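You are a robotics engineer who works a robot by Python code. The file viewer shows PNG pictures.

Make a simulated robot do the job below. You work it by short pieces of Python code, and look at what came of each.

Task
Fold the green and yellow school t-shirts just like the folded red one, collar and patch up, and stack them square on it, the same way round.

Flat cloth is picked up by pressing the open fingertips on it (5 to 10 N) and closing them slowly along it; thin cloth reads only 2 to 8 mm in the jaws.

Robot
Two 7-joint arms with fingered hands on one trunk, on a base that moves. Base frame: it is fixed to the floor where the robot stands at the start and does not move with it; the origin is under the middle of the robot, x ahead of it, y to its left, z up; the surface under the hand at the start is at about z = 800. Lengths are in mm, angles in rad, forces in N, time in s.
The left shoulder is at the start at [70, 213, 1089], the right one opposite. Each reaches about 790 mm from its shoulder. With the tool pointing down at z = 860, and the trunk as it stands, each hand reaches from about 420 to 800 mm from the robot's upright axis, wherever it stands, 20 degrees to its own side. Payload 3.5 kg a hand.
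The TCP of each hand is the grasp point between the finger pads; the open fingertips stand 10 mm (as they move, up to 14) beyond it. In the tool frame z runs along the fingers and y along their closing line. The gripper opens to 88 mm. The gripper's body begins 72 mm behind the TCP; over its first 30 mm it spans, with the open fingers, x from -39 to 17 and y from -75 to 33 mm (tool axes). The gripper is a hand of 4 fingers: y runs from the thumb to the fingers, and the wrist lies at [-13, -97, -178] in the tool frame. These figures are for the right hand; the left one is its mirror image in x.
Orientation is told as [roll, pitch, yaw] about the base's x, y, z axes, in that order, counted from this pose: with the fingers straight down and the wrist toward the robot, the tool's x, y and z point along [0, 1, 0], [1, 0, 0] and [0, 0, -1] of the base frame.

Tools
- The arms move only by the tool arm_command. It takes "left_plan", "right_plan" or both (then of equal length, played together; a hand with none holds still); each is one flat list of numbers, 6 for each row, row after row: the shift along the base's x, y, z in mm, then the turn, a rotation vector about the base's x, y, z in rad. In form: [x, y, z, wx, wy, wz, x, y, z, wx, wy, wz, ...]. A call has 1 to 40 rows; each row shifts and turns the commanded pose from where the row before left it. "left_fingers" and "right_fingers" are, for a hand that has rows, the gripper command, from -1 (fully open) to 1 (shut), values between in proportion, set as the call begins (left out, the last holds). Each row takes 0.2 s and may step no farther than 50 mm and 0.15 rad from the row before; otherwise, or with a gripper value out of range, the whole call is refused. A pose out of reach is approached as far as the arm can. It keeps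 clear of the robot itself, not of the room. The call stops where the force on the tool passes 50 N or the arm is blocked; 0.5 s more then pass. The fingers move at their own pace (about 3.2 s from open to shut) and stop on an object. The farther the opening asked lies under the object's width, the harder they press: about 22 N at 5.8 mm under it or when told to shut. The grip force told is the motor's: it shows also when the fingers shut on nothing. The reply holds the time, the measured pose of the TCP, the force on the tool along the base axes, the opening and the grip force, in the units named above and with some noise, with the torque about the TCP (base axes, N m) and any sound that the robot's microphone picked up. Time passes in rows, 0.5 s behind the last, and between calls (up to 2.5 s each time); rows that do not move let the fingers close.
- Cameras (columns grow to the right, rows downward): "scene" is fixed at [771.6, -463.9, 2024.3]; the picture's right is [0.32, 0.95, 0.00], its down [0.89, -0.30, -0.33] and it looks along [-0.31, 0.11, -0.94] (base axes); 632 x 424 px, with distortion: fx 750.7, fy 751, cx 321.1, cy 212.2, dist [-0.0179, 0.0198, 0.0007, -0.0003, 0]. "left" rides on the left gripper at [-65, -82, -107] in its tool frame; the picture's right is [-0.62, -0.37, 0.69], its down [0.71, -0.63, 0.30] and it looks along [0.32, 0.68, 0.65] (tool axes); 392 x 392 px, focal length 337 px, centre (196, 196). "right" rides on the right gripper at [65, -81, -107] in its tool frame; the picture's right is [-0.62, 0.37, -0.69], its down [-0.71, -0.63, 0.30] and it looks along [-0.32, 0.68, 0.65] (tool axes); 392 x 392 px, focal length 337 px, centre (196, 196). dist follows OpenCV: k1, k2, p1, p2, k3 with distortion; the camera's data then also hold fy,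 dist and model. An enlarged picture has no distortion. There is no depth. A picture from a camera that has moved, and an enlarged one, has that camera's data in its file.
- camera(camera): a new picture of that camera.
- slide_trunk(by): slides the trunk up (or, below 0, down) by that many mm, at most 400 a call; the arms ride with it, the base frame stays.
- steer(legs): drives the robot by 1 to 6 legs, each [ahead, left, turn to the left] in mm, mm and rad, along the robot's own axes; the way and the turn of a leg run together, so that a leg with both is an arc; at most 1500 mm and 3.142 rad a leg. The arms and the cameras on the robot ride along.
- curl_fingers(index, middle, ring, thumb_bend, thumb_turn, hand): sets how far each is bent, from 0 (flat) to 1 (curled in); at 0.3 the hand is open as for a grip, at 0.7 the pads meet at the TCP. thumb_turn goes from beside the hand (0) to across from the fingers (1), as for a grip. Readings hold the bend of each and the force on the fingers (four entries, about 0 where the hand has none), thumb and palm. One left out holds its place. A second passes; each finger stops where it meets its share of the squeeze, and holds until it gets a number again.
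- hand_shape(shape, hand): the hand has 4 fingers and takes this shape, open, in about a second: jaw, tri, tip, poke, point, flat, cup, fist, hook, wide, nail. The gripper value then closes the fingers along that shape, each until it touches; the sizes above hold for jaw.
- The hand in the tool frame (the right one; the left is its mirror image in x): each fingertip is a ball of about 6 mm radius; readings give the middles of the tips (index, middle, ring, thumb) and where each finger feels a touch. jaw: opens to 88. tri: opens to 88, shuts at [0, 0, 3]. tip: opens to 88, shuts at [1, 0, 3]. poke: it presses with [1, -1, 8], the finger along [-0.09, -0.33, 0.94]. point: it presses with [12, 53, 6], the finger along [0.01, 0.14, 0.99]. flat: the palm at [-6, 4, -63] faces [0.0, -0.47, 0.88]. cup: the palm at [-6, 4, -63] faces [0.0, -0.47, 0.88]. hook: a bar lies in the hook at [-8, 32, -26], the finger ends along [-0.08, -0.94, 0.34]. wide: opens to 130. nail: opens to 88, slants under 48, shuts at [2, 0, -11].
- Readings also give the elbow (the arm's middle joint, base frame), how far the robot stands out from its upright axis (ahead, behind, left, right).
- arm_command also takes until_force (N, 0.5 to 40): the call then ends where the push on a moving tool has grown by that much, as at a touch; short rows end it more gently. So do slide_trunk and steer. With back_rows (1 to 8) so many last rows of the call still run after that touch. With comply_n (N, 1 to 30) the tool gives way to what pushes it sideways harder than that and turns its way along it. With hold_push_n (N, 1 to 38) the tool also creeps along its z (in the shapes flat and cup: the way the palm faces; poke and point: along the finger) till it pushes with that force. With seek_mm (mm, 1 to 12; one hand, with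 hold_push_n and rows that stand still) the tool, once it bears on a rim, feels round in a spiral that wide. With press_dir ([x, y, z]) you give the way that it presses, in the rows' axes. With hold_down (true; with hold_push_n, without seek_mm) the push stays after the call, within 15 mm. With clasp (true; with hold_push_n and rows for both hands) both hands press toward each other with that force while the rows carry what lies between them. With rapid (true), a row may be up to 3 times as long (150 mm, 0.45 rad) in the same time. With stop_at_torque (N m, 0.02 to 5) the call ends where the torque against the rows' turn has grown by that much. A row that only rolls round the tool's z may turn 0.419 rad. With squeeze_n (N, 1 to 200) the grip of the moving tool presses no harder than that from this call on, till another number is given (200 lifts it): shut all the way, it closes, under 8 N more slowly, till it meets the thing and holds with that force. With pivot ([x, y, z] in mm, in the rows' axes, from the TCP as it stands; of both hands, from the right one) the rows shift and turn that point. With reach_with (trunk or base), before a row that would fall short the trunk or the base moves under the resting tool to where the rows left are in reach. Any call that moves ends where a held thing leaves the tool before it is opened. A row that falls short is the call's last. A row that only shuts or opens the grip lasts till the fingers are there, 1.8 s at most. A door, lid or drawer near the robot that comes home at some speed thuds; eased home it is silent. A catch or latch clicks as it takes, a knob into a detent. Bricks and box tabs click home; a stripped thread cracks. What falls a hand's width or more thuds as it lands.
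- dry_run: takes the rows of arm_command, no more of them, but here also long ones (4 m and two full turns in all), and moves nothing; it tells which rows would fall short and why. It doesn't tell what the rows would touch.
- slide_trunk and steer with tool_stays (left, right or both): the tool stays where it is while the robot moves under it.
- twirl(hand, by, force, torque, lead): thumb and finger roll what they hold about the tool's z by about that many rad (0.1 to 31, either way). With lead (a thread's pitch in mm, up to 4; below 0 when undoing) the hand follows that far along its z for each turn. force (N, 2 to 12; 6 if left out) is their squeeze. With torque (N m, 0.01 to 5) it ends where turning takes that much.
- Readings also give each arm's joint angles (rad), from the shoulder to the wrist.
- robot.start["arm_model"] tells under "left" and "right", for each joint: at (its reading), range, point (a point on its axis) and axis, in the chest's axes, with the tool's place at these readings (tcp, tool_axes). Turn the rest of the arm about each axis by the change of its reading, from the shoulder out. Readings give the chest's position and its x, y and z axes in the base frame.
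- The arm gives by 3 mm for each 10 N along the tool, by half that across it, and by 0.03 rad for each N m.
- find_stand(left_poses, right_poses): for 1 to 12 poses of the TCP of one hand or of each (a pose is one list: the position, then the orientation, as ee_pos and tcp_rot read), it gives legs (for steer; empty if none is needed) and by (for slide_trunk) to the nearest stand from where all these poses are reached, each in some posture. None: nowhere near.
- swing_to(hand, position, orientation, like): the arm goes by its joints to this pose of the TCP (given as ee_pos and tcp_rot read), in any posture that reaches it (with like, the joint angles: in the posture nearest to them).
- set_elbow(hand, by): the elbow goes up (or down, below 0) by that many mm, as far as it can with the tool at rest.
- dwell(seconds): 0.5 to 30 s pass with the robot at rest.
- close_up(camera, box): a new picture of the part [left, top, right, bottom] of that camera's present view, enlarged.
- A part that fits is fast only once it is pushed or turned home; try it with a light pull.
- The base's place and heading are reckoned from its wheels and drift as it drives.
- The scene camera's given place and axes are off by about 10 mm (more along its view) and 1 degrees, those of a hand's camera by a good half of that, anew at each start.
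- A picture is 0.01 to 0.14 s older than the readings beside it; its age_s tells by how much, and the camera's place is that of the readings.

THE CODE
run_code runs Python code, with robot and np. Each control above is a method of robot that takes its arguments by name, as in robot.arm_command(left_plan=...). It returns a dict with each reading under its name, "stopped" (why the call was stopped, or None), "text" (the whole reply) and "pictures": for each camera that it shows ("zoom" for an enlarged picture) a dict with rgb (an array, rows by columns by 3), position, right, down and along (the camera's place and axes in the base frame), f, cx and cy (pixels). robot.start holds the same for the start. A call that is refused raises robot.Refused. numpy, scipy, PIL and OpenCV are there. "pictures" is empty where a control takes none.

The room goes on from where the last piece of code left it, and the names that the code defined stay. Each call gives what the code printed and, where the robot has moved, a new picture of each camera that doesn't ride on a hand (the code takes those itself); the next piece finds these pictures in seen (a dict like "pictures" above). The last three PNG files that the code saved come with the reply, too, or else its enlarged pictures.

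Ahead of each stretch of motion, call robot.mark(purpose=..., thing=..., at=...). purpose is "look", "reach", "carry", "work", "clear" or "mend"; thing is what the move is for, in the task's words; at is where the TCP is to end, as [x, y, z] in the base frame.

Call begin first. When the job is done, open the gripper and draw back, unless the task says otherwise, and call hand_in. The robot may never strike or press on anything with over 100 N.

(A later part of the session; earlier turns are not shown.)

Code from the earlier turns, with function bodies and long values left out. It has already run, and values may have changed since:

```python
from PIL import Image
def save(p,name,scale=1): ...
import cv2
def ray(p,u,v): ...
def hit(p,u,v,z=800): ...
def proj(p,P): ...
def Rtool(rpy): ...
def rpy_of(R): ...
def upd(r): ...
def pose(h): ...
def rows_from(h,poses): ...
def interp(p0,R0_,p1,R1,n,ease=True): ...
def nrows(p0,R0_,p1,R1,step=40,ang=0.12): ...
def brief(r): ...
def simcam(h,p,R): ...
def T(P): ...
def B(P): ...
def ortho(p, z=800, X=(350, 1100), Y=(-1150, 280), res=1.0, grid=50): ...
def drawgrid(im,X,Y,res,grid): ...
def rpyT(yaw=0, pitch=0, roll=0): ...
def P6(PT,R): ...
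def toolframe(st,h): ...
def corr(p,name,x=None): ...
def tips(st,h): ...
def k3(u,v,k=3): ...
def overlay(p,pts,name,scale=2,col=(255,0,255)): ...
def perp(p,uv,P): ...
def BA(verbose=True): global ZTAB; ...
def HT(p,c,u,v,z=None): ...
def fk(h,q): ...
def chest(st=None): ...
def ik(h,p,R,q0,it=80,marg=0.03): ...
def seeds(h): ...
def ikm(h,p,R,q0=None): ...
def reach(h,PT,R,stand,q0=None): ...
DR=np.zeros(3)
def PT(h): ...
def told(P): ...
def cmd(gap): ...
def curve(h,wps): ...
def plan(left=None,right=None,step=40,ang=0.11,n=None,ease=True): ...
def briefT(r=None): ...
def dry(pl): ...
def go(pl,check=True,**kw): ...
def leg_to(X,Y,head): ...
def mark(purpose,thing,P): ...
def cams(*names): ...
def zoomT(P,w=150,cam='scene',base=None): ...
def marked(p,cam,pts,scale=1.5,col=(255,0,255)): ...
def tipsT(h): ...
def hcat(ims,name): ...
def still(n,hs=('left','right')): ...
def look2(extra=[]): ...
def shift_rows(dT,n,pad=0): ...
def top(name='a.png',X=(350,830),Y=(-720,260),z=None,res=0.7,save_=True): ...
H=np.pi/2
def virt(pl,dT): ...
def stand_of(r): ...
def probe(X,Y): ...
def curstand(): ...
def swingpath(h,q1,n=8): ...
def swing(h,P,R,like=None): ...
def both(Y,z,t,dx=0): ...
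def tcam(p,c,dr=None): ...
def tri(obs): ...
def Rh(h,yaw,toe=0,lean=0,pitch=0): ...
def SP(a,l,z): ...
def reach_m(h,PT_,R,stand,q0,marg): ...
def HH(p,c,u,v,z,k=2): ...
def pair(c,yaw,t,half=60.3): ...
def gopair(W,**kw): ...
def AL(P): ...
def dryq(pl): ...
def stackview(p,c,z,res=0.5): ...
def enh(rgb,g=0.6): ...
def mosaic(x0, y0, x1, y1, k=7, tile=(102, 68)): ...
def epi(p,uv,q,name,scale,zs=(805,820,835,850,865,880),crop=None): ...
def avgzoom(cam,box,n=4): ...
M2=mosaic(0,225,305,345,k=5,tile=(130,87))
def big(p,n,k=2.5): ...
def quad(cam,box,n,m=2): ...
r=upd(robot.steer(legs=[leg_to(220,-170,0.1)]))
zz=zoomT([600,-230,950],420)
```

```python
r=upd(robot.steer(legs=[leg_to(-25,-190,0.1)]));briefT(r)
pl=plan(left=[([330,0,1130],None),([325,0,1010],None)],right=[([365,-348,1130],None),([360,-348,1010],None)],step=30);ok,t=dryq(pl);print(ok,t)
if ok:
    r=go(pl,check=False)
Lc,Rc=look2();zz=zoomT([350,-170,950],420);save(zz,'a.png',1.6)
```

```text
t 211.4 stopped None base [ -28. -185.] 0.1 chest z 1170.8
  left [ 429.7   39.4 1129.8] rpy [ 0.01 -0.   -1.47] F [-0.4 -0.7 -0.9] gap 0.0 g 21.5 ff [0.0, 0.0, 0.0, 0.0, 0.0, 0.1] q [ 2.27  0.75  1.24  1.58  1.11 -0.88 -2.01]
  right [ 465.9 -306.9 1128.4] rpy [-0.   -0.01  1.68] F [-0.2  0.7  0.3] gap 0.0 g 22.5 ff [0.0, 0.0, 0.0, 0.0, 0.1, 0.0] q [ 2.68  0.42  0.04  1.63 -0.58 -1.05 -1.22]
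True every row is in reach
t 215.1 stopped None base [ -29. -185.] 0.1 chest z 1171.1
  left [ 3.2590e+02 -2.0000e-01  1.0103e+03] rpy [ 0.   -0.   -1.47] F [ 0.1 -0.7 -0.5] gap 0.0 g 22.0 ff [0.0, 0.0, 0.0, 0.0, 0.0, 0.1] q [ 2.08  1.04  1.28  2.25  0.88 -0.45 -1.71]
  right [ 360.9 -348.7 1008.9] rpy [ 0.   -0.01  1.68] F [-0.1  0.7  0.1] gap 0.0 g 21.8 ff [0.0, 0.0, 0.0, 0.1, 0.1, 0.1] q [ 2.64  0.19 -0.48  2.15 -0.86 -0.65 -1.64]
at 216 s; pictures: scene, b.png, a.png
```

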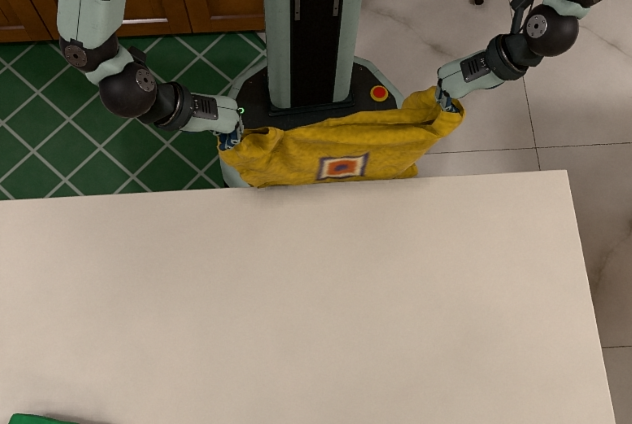

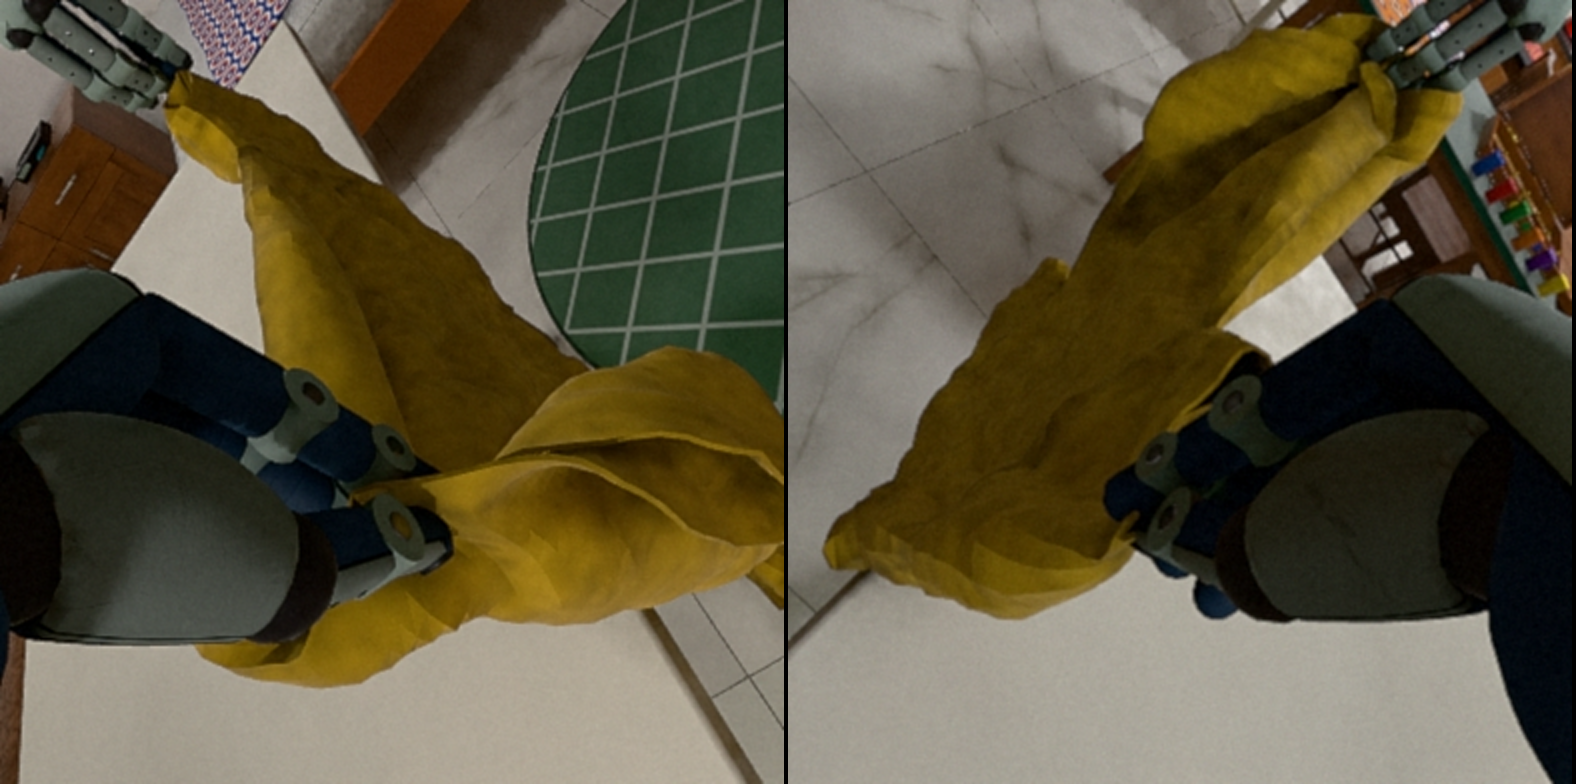

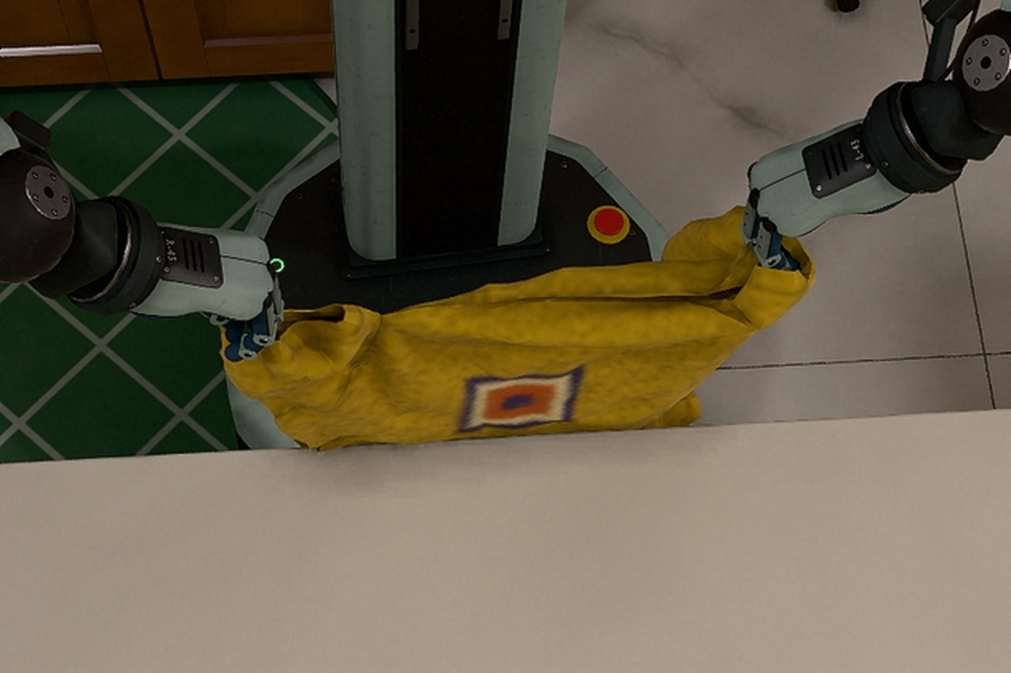

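```python
r=go(plan(left=[([400,0,930],None)],right=[([440,-347,930],None)],step=30))
r=upd(robot.steer(legs=[leg_to(200,-180,0.1)]));briefT(r)
pl=plan(left=[([690,-5,880],rpyT(-H+0.2)),([745,-5,850],rpyT(-H+0.3))],right=[([765,-345,870],rpyT(H+0.2)),([850,-338,828],rpyT(H+0.3))],step=25);ok,t=dryq(pl);print(ok,t)
if ok: r=go(pl,check=False)
Lc,Rc=look2();S=top()
```

```text
t 218.0 stopped None base [ -29. -185.] 0.1 chest z 1171.1
  left [3.995e+02 2.000e-01 9.298e+02] rpy [ 0.01 -0.   -1.47] F [ 0.  -0.8 -0.8] gap 0.0 g 21.7 ff [0.0, 0.1, 0.0, 0.1, 0.0, 0.1] q [ 1.87  0.85  1.15  1.92  0.74 -0.39 -1.95]
  right [ 439.4 -347.1  931. ] rpy [-0.   -0.    1.68] F [-0.2  0.6  0.2] gap 0.0 g 22.2 ff [0.0, 0.0, 0.1, 0.0, 0.1, 0.0] q [ 2.28  0.28 -0.31  1.78 -0.85 -0.59 -1.55]
t 220.9 stopped None base [ 204. -176.] 0.093 chest z 1169.8
  left [627.6   6.3 930. ] rpy [ 0.01 -0.   -1.47] F [-0.3 -0.6 -0.2] gap 0.0 g 21.7 ff [0.0, 0.0, 0.1, 0.0, 0.1, 0.0] q [ 1.89  0.91  1.15  1.96  0.75 -0.39 -1.96]
  right [ 667.1 -340.1  930.3] rpy [-0.   -0.01  1.68] F [0.  0.6 0.3] gap 0.0 g 22.2 ff [0.0, 0.0, 0.0, 0.0, 0.0, 0.0] q [ 2.33  0.24 -0.32  1.85 -0.84 -0.56 -1.56]
False right hand would fall short: row 9, 10 (row 9: the arm is stretched; short by 8.0 mm and 0.0 rad; no clear posture reaches the last pose from here; it
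at 221 s; pictures: scene, b.png, a.png
```

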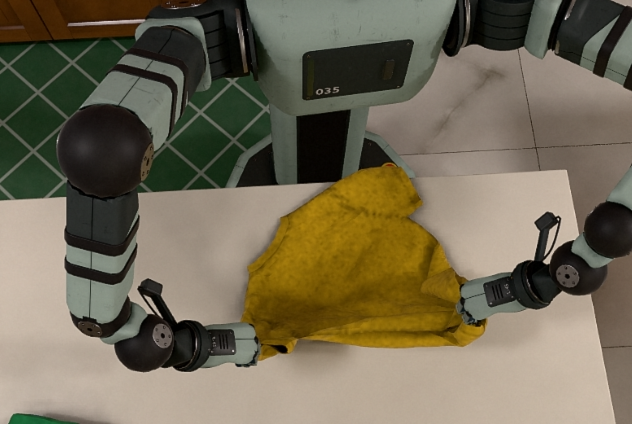

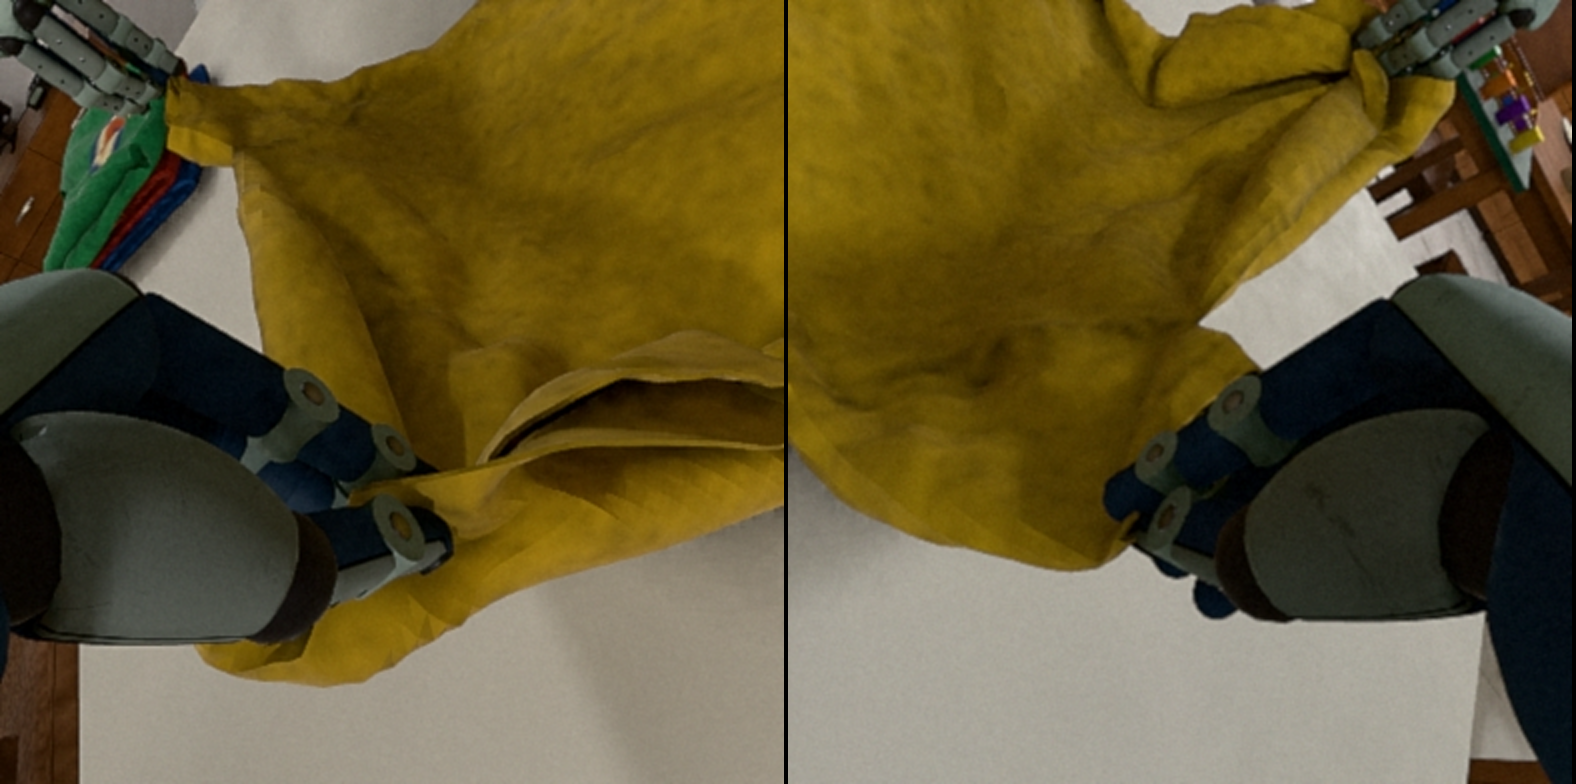

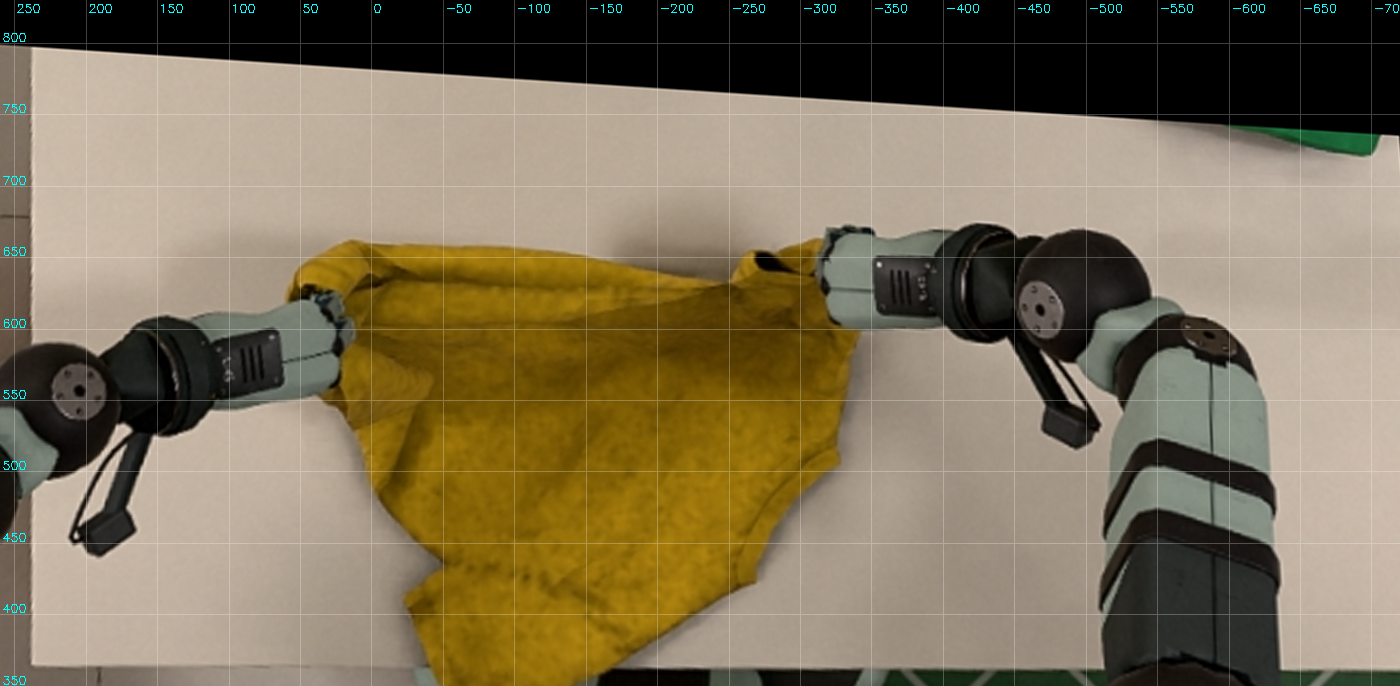

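```python
pl=plan(left=[([690,5,895],None),([745,5,860],None)],right=[([745,-338,880],rpyT(H+0.05)),([815,-335,830],rpyT(H-0.1))],step=25);ok,t=dryq(pl);print(ok,t)
if ok: r=go(pl,check=False)
Lc,Rc=look2();S=top()
```

```text
True every row is in reach
t 224.5 stopped None base [ 204. -176.] 0.093 chest z 1169.9
  left [742.5   6.4 859.7] rpy [ 0.01 -0.   -1.47] F [ 0.2 -0.  -0.1] gap 0.0 g 22.0 ff [0.0, 0.0, 0.0, 0.1, 0.0, 0.0] q [ 1.7   0.55  1.05  1.31  0.6  -0.61 -2.13]
  right [ 812.1 -332.2  830.2] rpy [-0.   -0.    1.47] F [-0.   0.1  0.3] gap 0.0 g 2.8 ff [0.0, 0.0, 0.1, 0.0, 0.0, 0.0] q [ 1.74  0.35  0.05  0.98 -0.74 -0.69 -1.22]
at 227 s; pictures: scene, b.png, a.png
```

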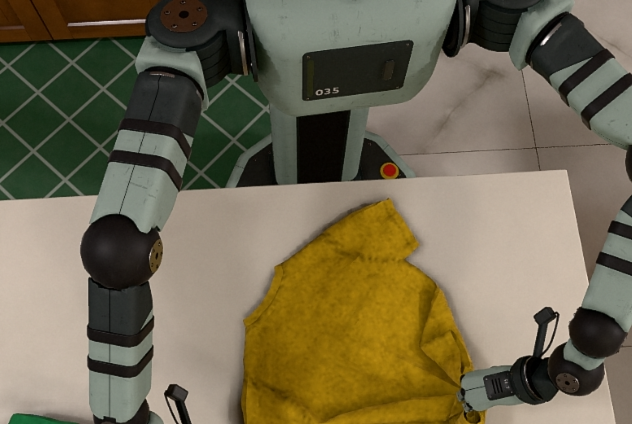

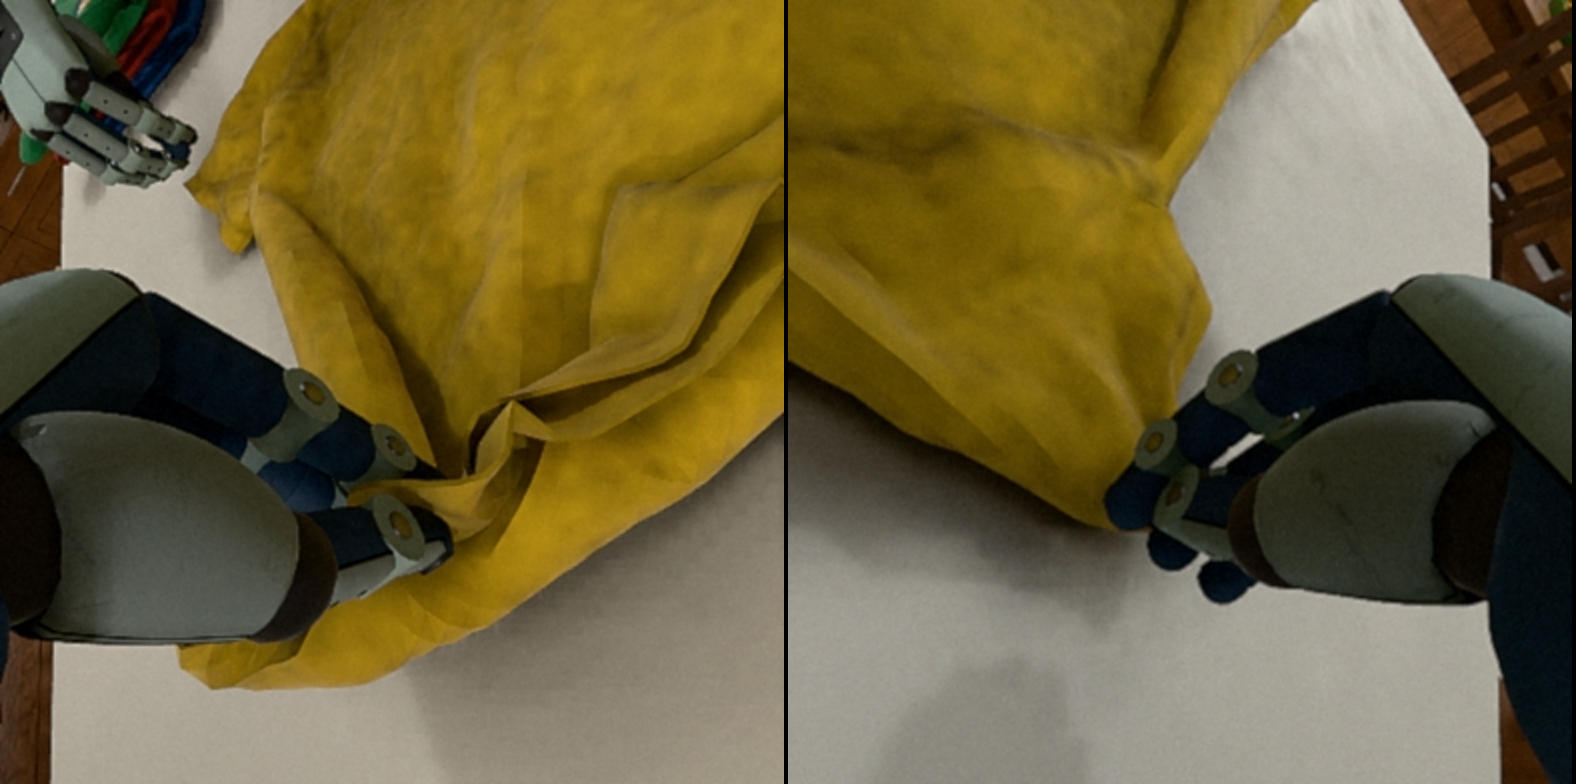

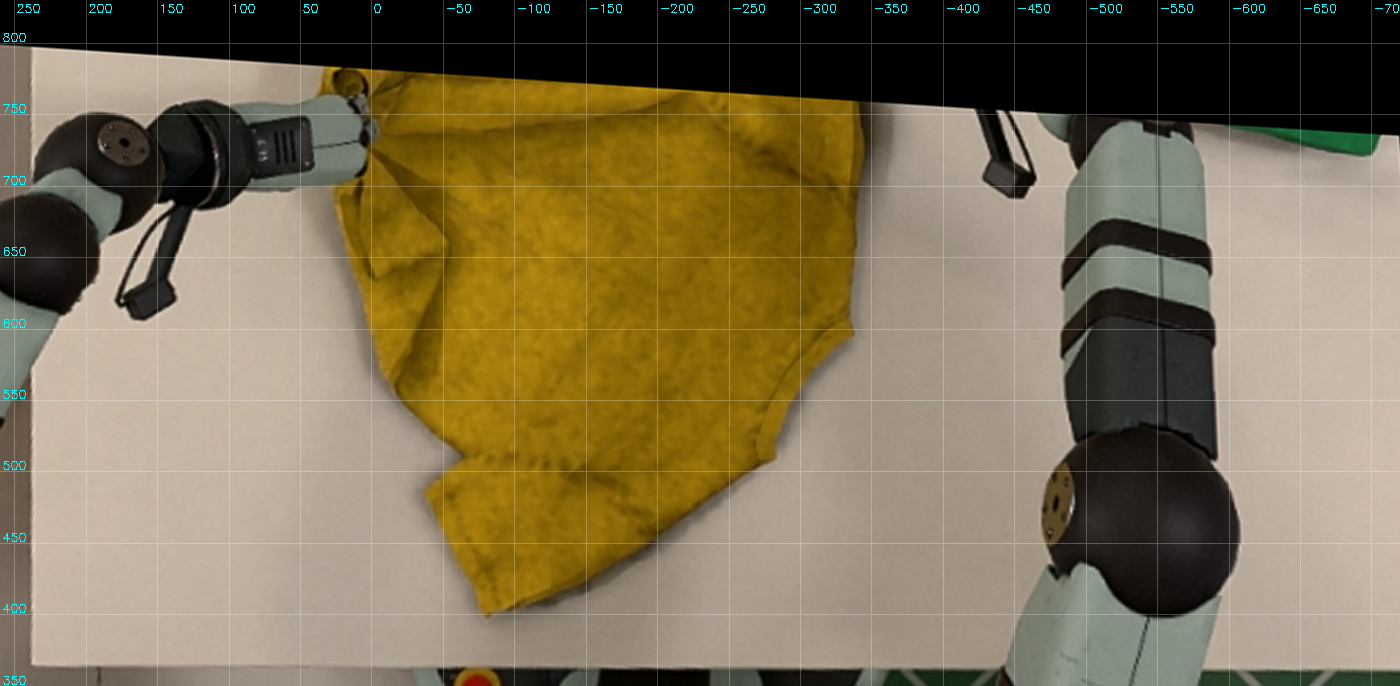

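```python
mark('clear','yellow t-shirt',[715,95,930])
r=go(plan(left=[([742,15,850],None)],right=[([812,-340,836],None)],n=6,ease=False),check=False,left_fingers=cmd(36),right_fingers=cmd(36))
pl=plan(left=[([740,35,885],None),([720,110,940],rpyT(-H+0.1,0.1))],right=[([812,-330,880],rpyT(H-0.15)),([850,-170,940],rpyT(H-0.3,0.1))],step=30);ok,t=dryq(pl);print(ok,t)
if ok: r=go(pl,check=False)
Lc,Rc=look2();S=top()
```

```text
t 228.8 stopped None base [ 204. -176.] 0.093 chest z 1169.9
  left [742.   15.  850.4] rpy [ 0.   -0.   -1.47] F [-0.  -0.2  0. ] gap 37.3 g 0.1 ff [0.0, 0.0, 0.0, 0.0, 0.1, 0.0] q [ 1.68  0.56  1.03  1.29  0.58 -0.62 -2.15]
  right [ 811.6 -340.5  836.6] rpy [-0.   -0.    1.47] F [-0.2 -0.1  0.1] gap 35.2 g 0.1 ff [0.0, 0.1, 0.0, 0.0, 0.0, 0.1] q [ 1.76  0.37  0.04  0.99 -0.74 -0.7  -1.22]
True every row is in reach
t 231.1 stopped None base [ 204. -176.] 0.093 chest z 1171.2
  left [719.5 110.7 939.7] rpy [ 0.    0.1  -1.47] F [ 0.   0.2 -0.4] gap 37.3 g 0.1 ff [0.1, 0.0, 0.0, 0.0, 0.0, 0.1] q [ 1.98  0.71  0.92  1.39  0.82 -0.75 -2.26]
  right [ 849.5 -169.4  939.3] rpy [0.   0.1  1.27] F [ 0.1 -0.4  0.2] gap 37.3 g 0.1 ff [0.0, 0.0, 0.0, 0.0, 0.0, 0.0] q [ 1.96  0.    0.17  0.96 -0.45 -0.7  -0.79]
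at 231 s; pictures: scene, b.png, a.png
```

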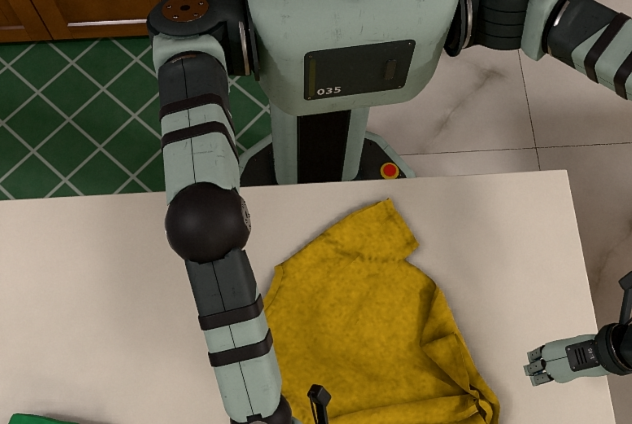

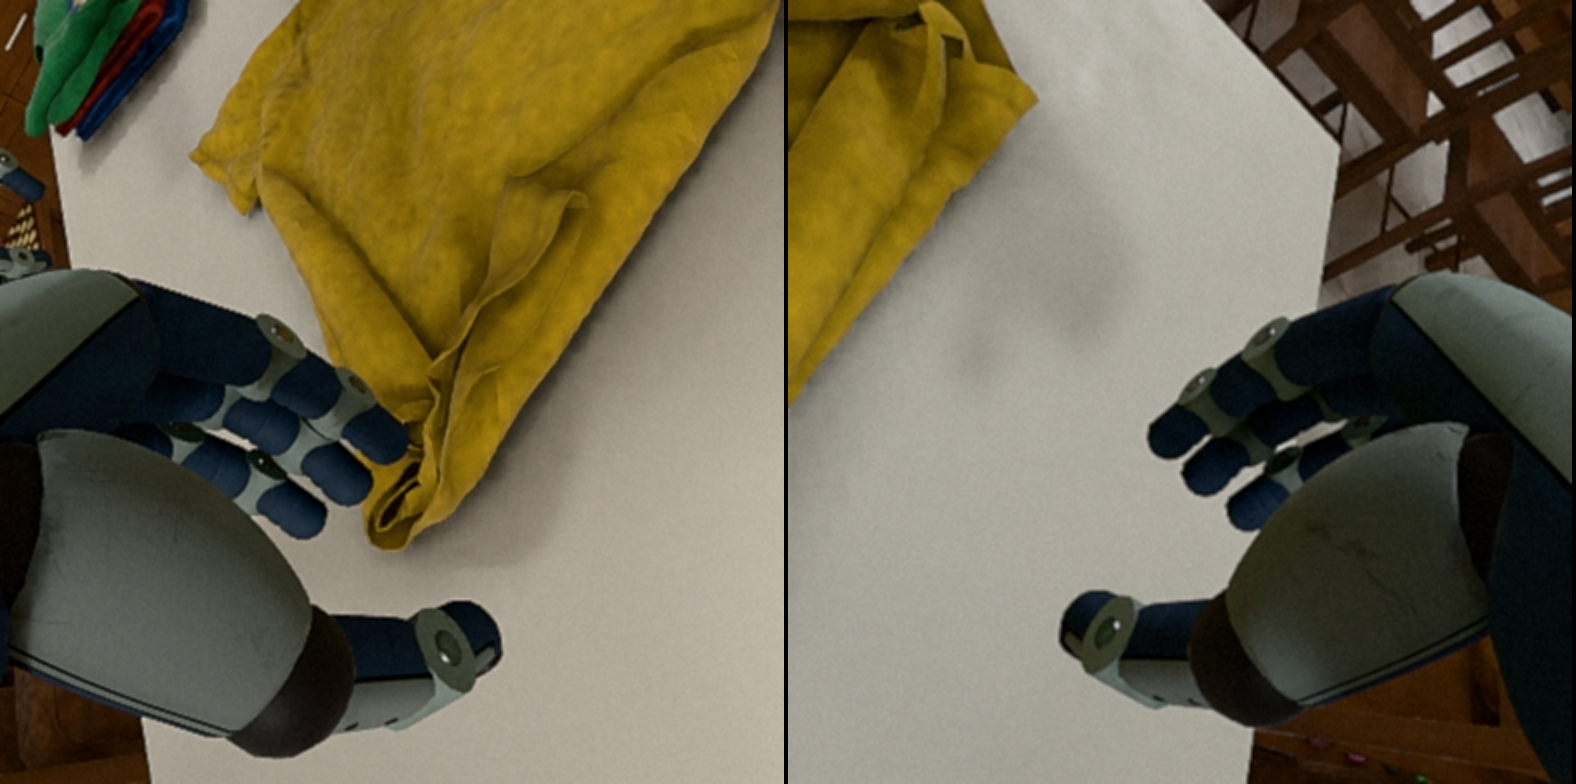

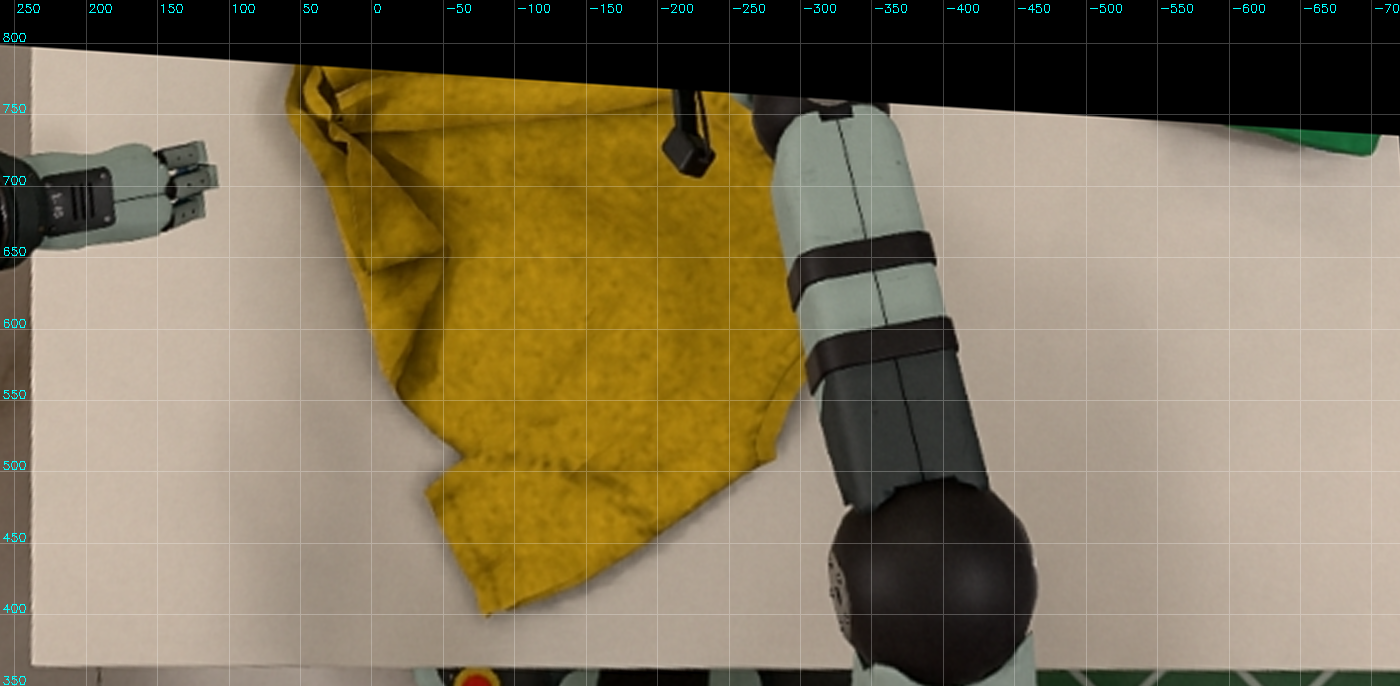

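```python
Za=avgzoom('left',[165,165,280,280],3);big(Za,'a.png',2.6)
Zb=avgzoom('right',[10,0,135,125],3);big(Zb,'b.png',2.6)
M3=mosaic(405,325,510,424,k=8);Image.fromarray(enh(M3['rgb'])).save('c.png')
```

```text
at 231 s; pictures: a.png, b.png, c.png
```

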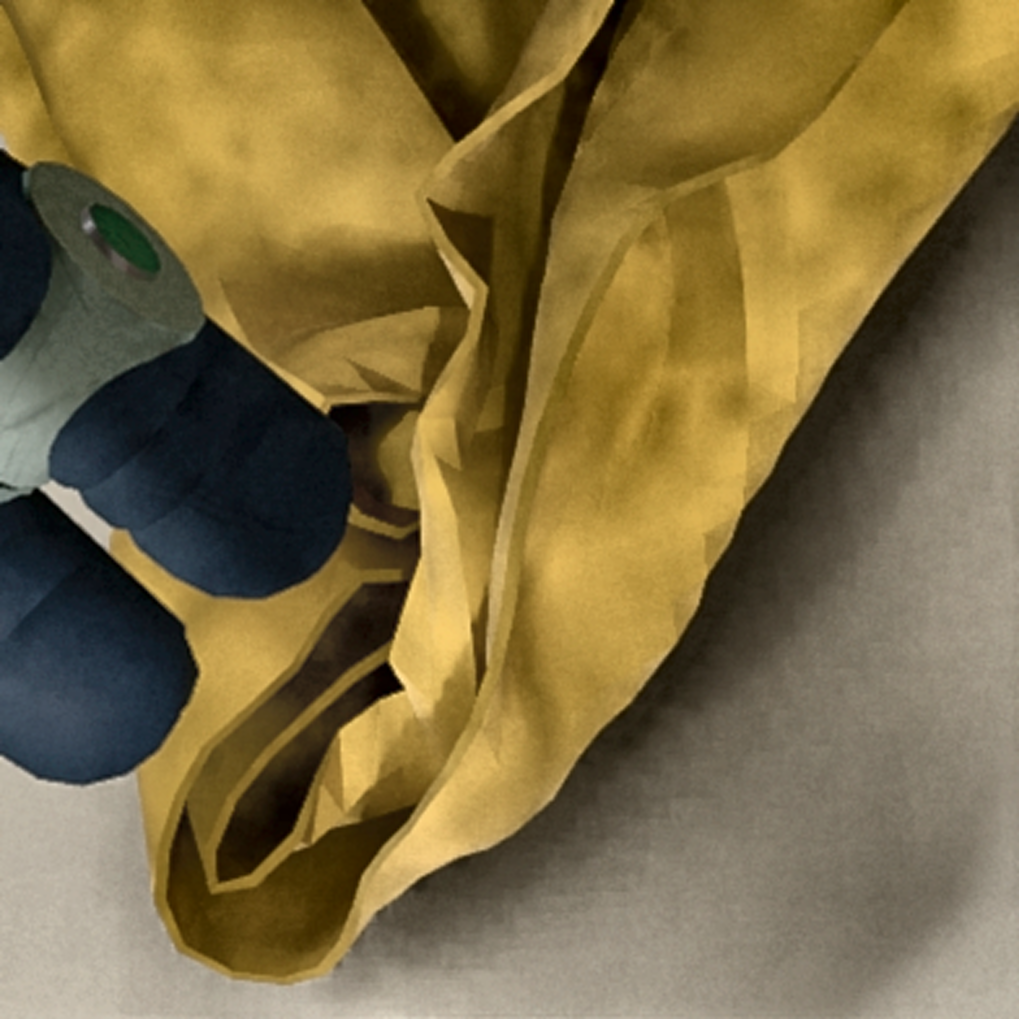

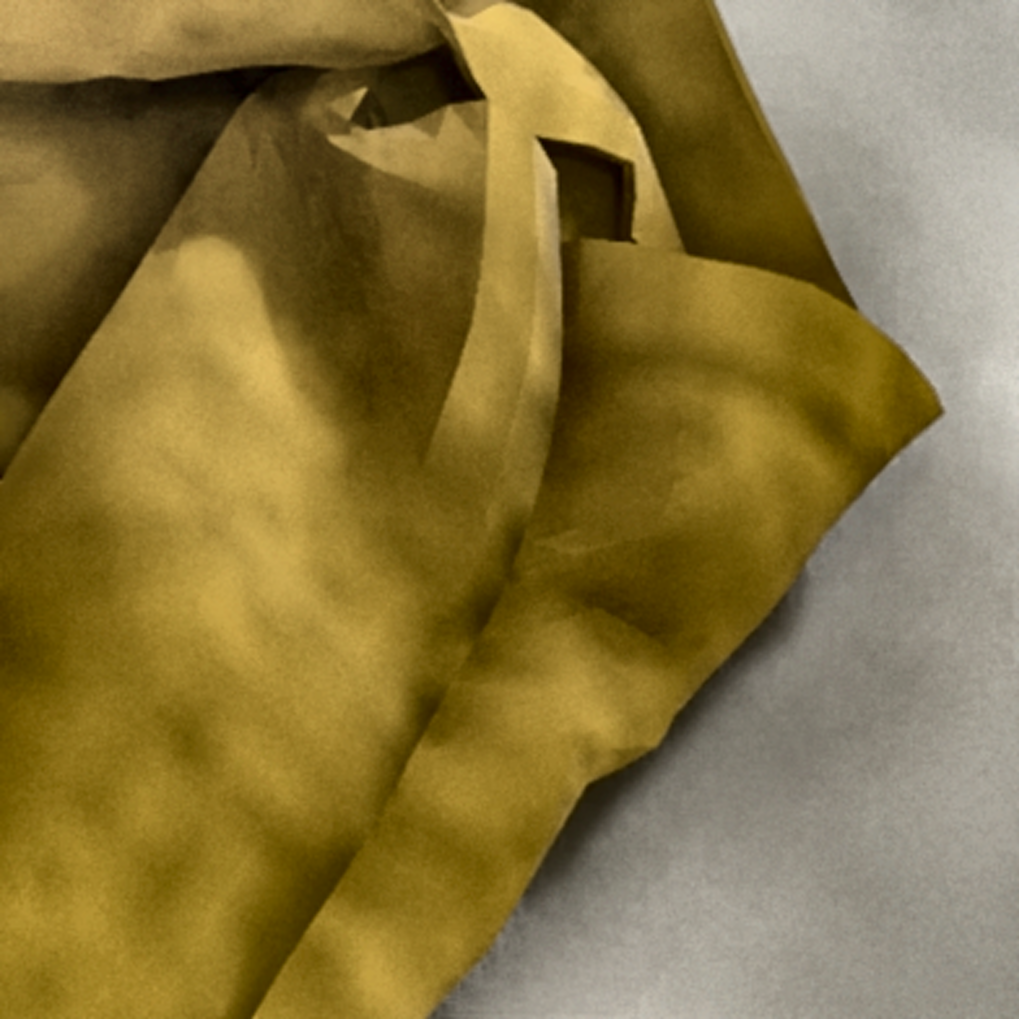

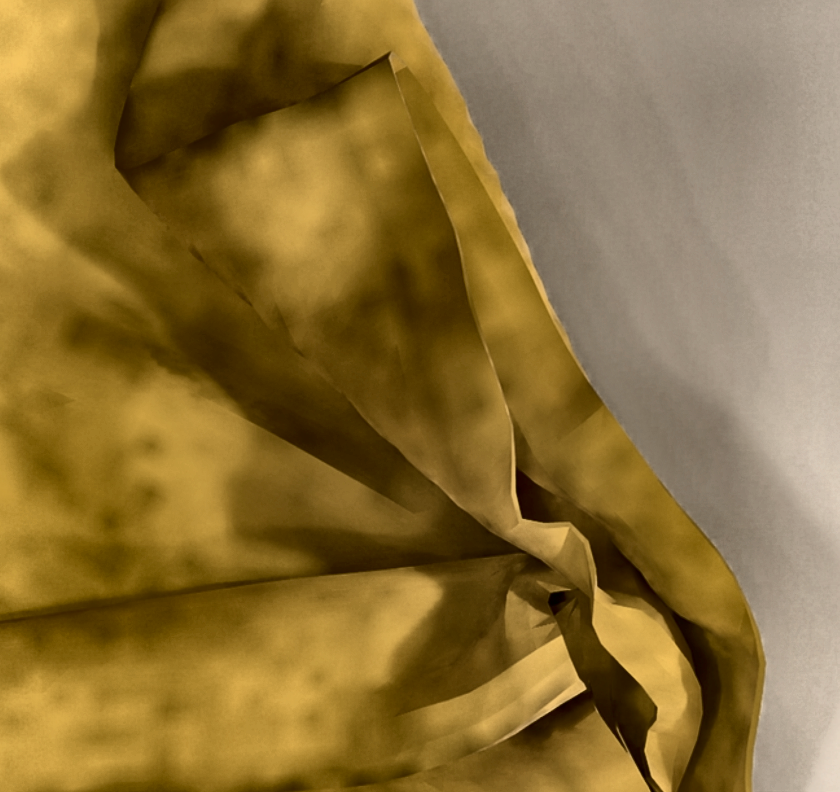

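```python
cM=corr(M3,'scene');cL=tcam(Lc,'left')
Zc=avgzoom('left',[225,70,315,160],2);cZ=tcam(Zc,'left')
epi(cM,[(390,52),(408,68),(117,167),(463,250),(520,518)],cZ,'a.png',2.5)
print(tri([(cM,(390,52)),(cL,k3(578,193,2))]),tri([(cM,(117,167)),(cL,k3(507,177,2))]))
S=robot.camera(camera='scene')['pictures']['scene']
print(tri([(corr(S,'scene'),(436,284)),(cL,k3(762,38,2))]))
```

```text
(array([647. ,  -3.3, 842.1]), [3.0, 2.8]) (array([663.5, -56.2, 822.3]), [3.8, 3.6])
(array([563.2, -17.8, 813.7]), [4.6, 3.7])
at 231 s; pictures: a.png
```

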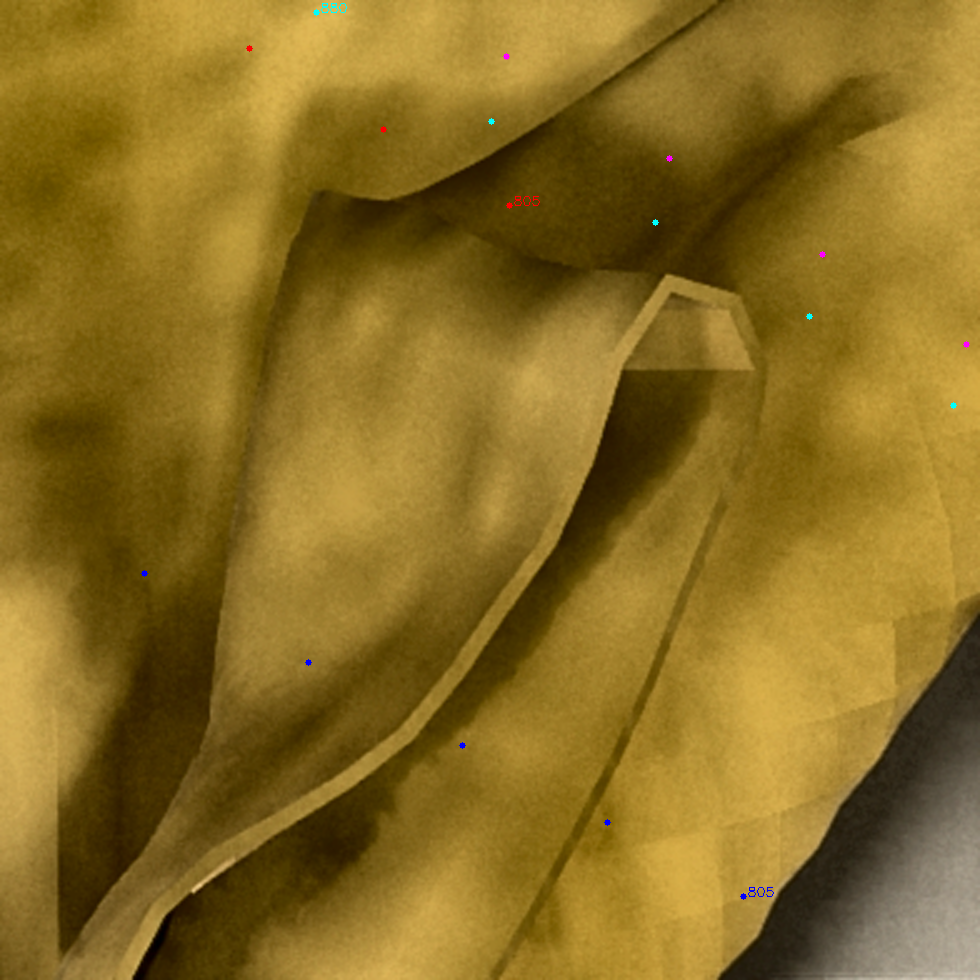

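```python
print([HH(Lc,'left',*uv,802).round() for uv in[(73,262),(58,165),(152,780)]])
print([HH(Rc,'right',u-788,v,802).round() for u,v in[(1338,147),(1205,0),(1320,305),(1250,780)]])
print([HH(Lc,'left',*uv,809).round() for uv in[(772,38),(660,205),(545,365)]])
zl=zoomT(PT('left'),110);hcat([marked(zl,'scene',tipsT('left'),1.6)],'a.png')
im=ortho(corr(S,'scene'),z=809,X=(480,800),Y=(-120,120),res=0.4);im2=ortho(tcam(Lc,'left'),z=809,X=(480,800),Y=(-120,120),res=0.4);hcat([im,im2],'b.png')
```

```text
[array([1041., -441.,  802.]), array([1042., -628.,  802.]), array([1041.,   56.,  802.])]
[array([1020.,  226.,  802.]), array([874., 230., 802.]), array([1029.,   75.,  802.]), array([1036., -209.,  802.])]
[array([565., -18., 809.]), array([632.,   4., 809.]), array([706.,  24., 809.])]
at 231 s; pictures: a.png, b.png
```

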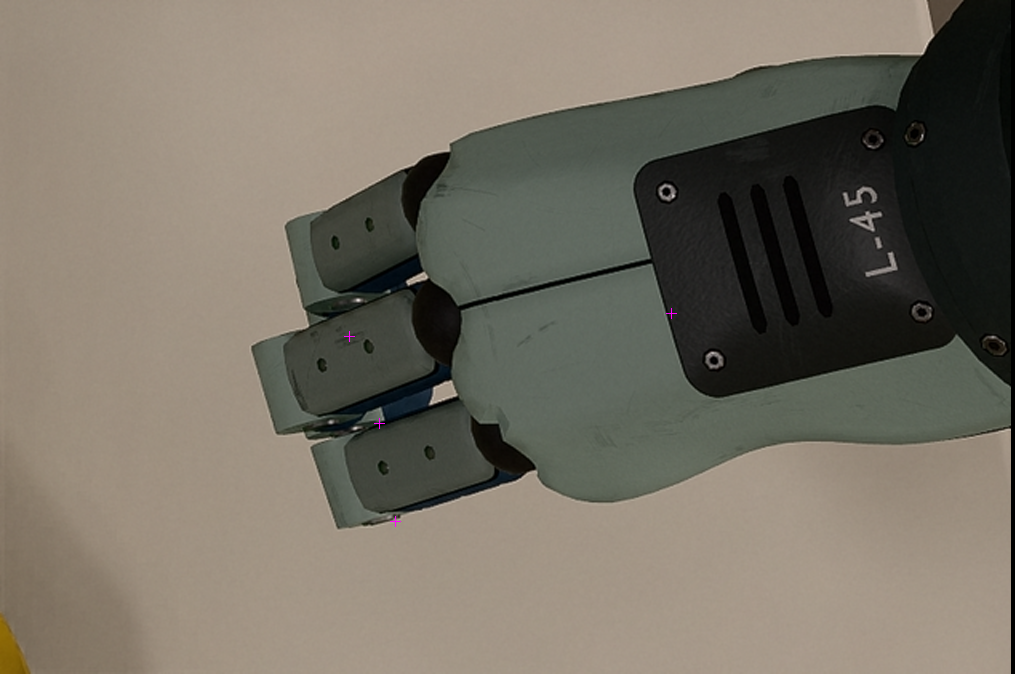

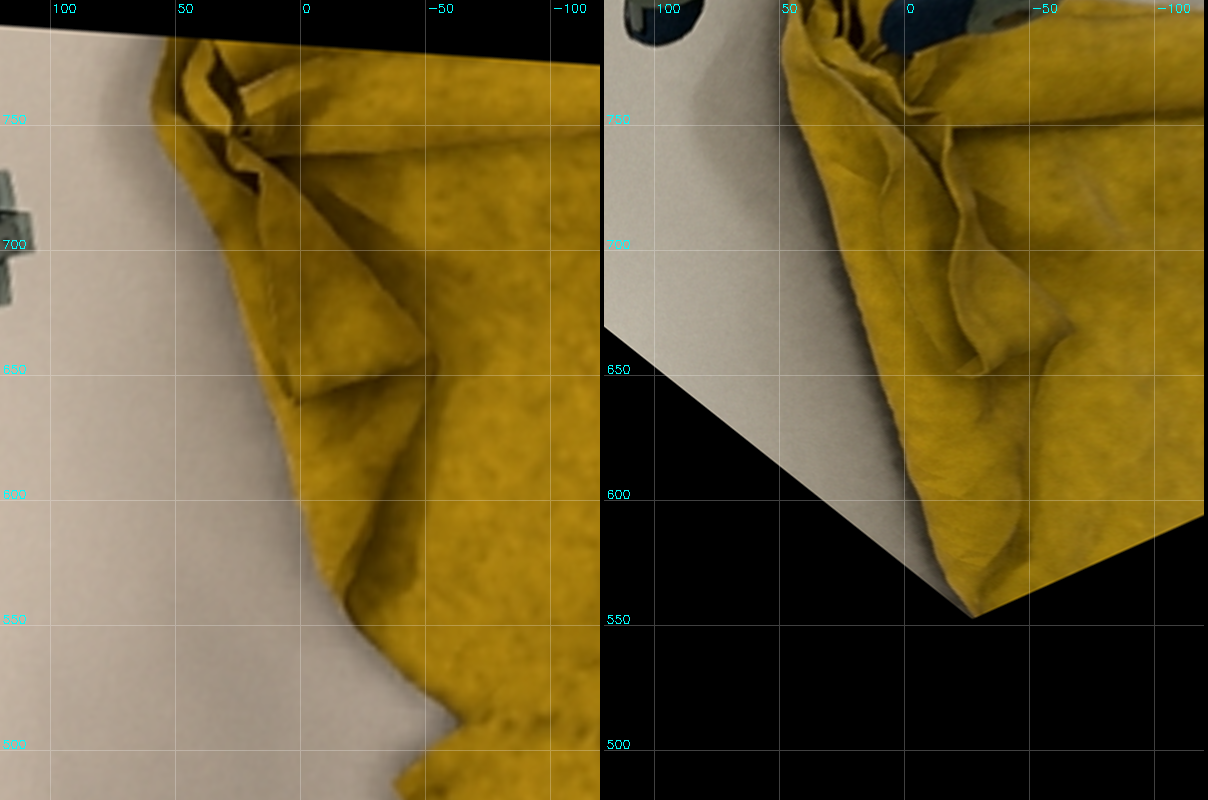

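```python
DR[:]+=[-5,4,0]
mark('reach','yellow t-shirt, free hem corner',[653,-6,833])
r=go(plan(left=[([670,20,895],rpyT(-H+0.15,0.03)),([653,-6,865],rpyT(-H+0.15)),([653,-6,833],rpyT(-H+0.15))],step=22))
Lc,Rc=look2()
```

```text
t 233.6 stopped None base [ 204. -176.] 0.093 chest z 1170.7
  left [653.7  -6.6 832.7] rpy [ 0.    0.   -1.43] F [ 0.  -0.4 -0.3] gap 37.3 g 0.1 ff [0.0, 0.1, 0.0, 0.0, 0.0, 0.0] q [ 1.66  0.74  1.08  1.74  0.56 -0.29 -2.04]
  right [ 844.6 -166.   939.4] rpy [0.   0.1  1.27] F [-0.2 -0.2  0.3] gap 37.3 g 0.0 ff [0.0, 0.0, 0.1, 0.1, 0.0, 0.0] q [ 1.96  0.    0.17  0.96 -0.45 -0.7  -0.79]
at 234 s; pictures: scene, b.png
```

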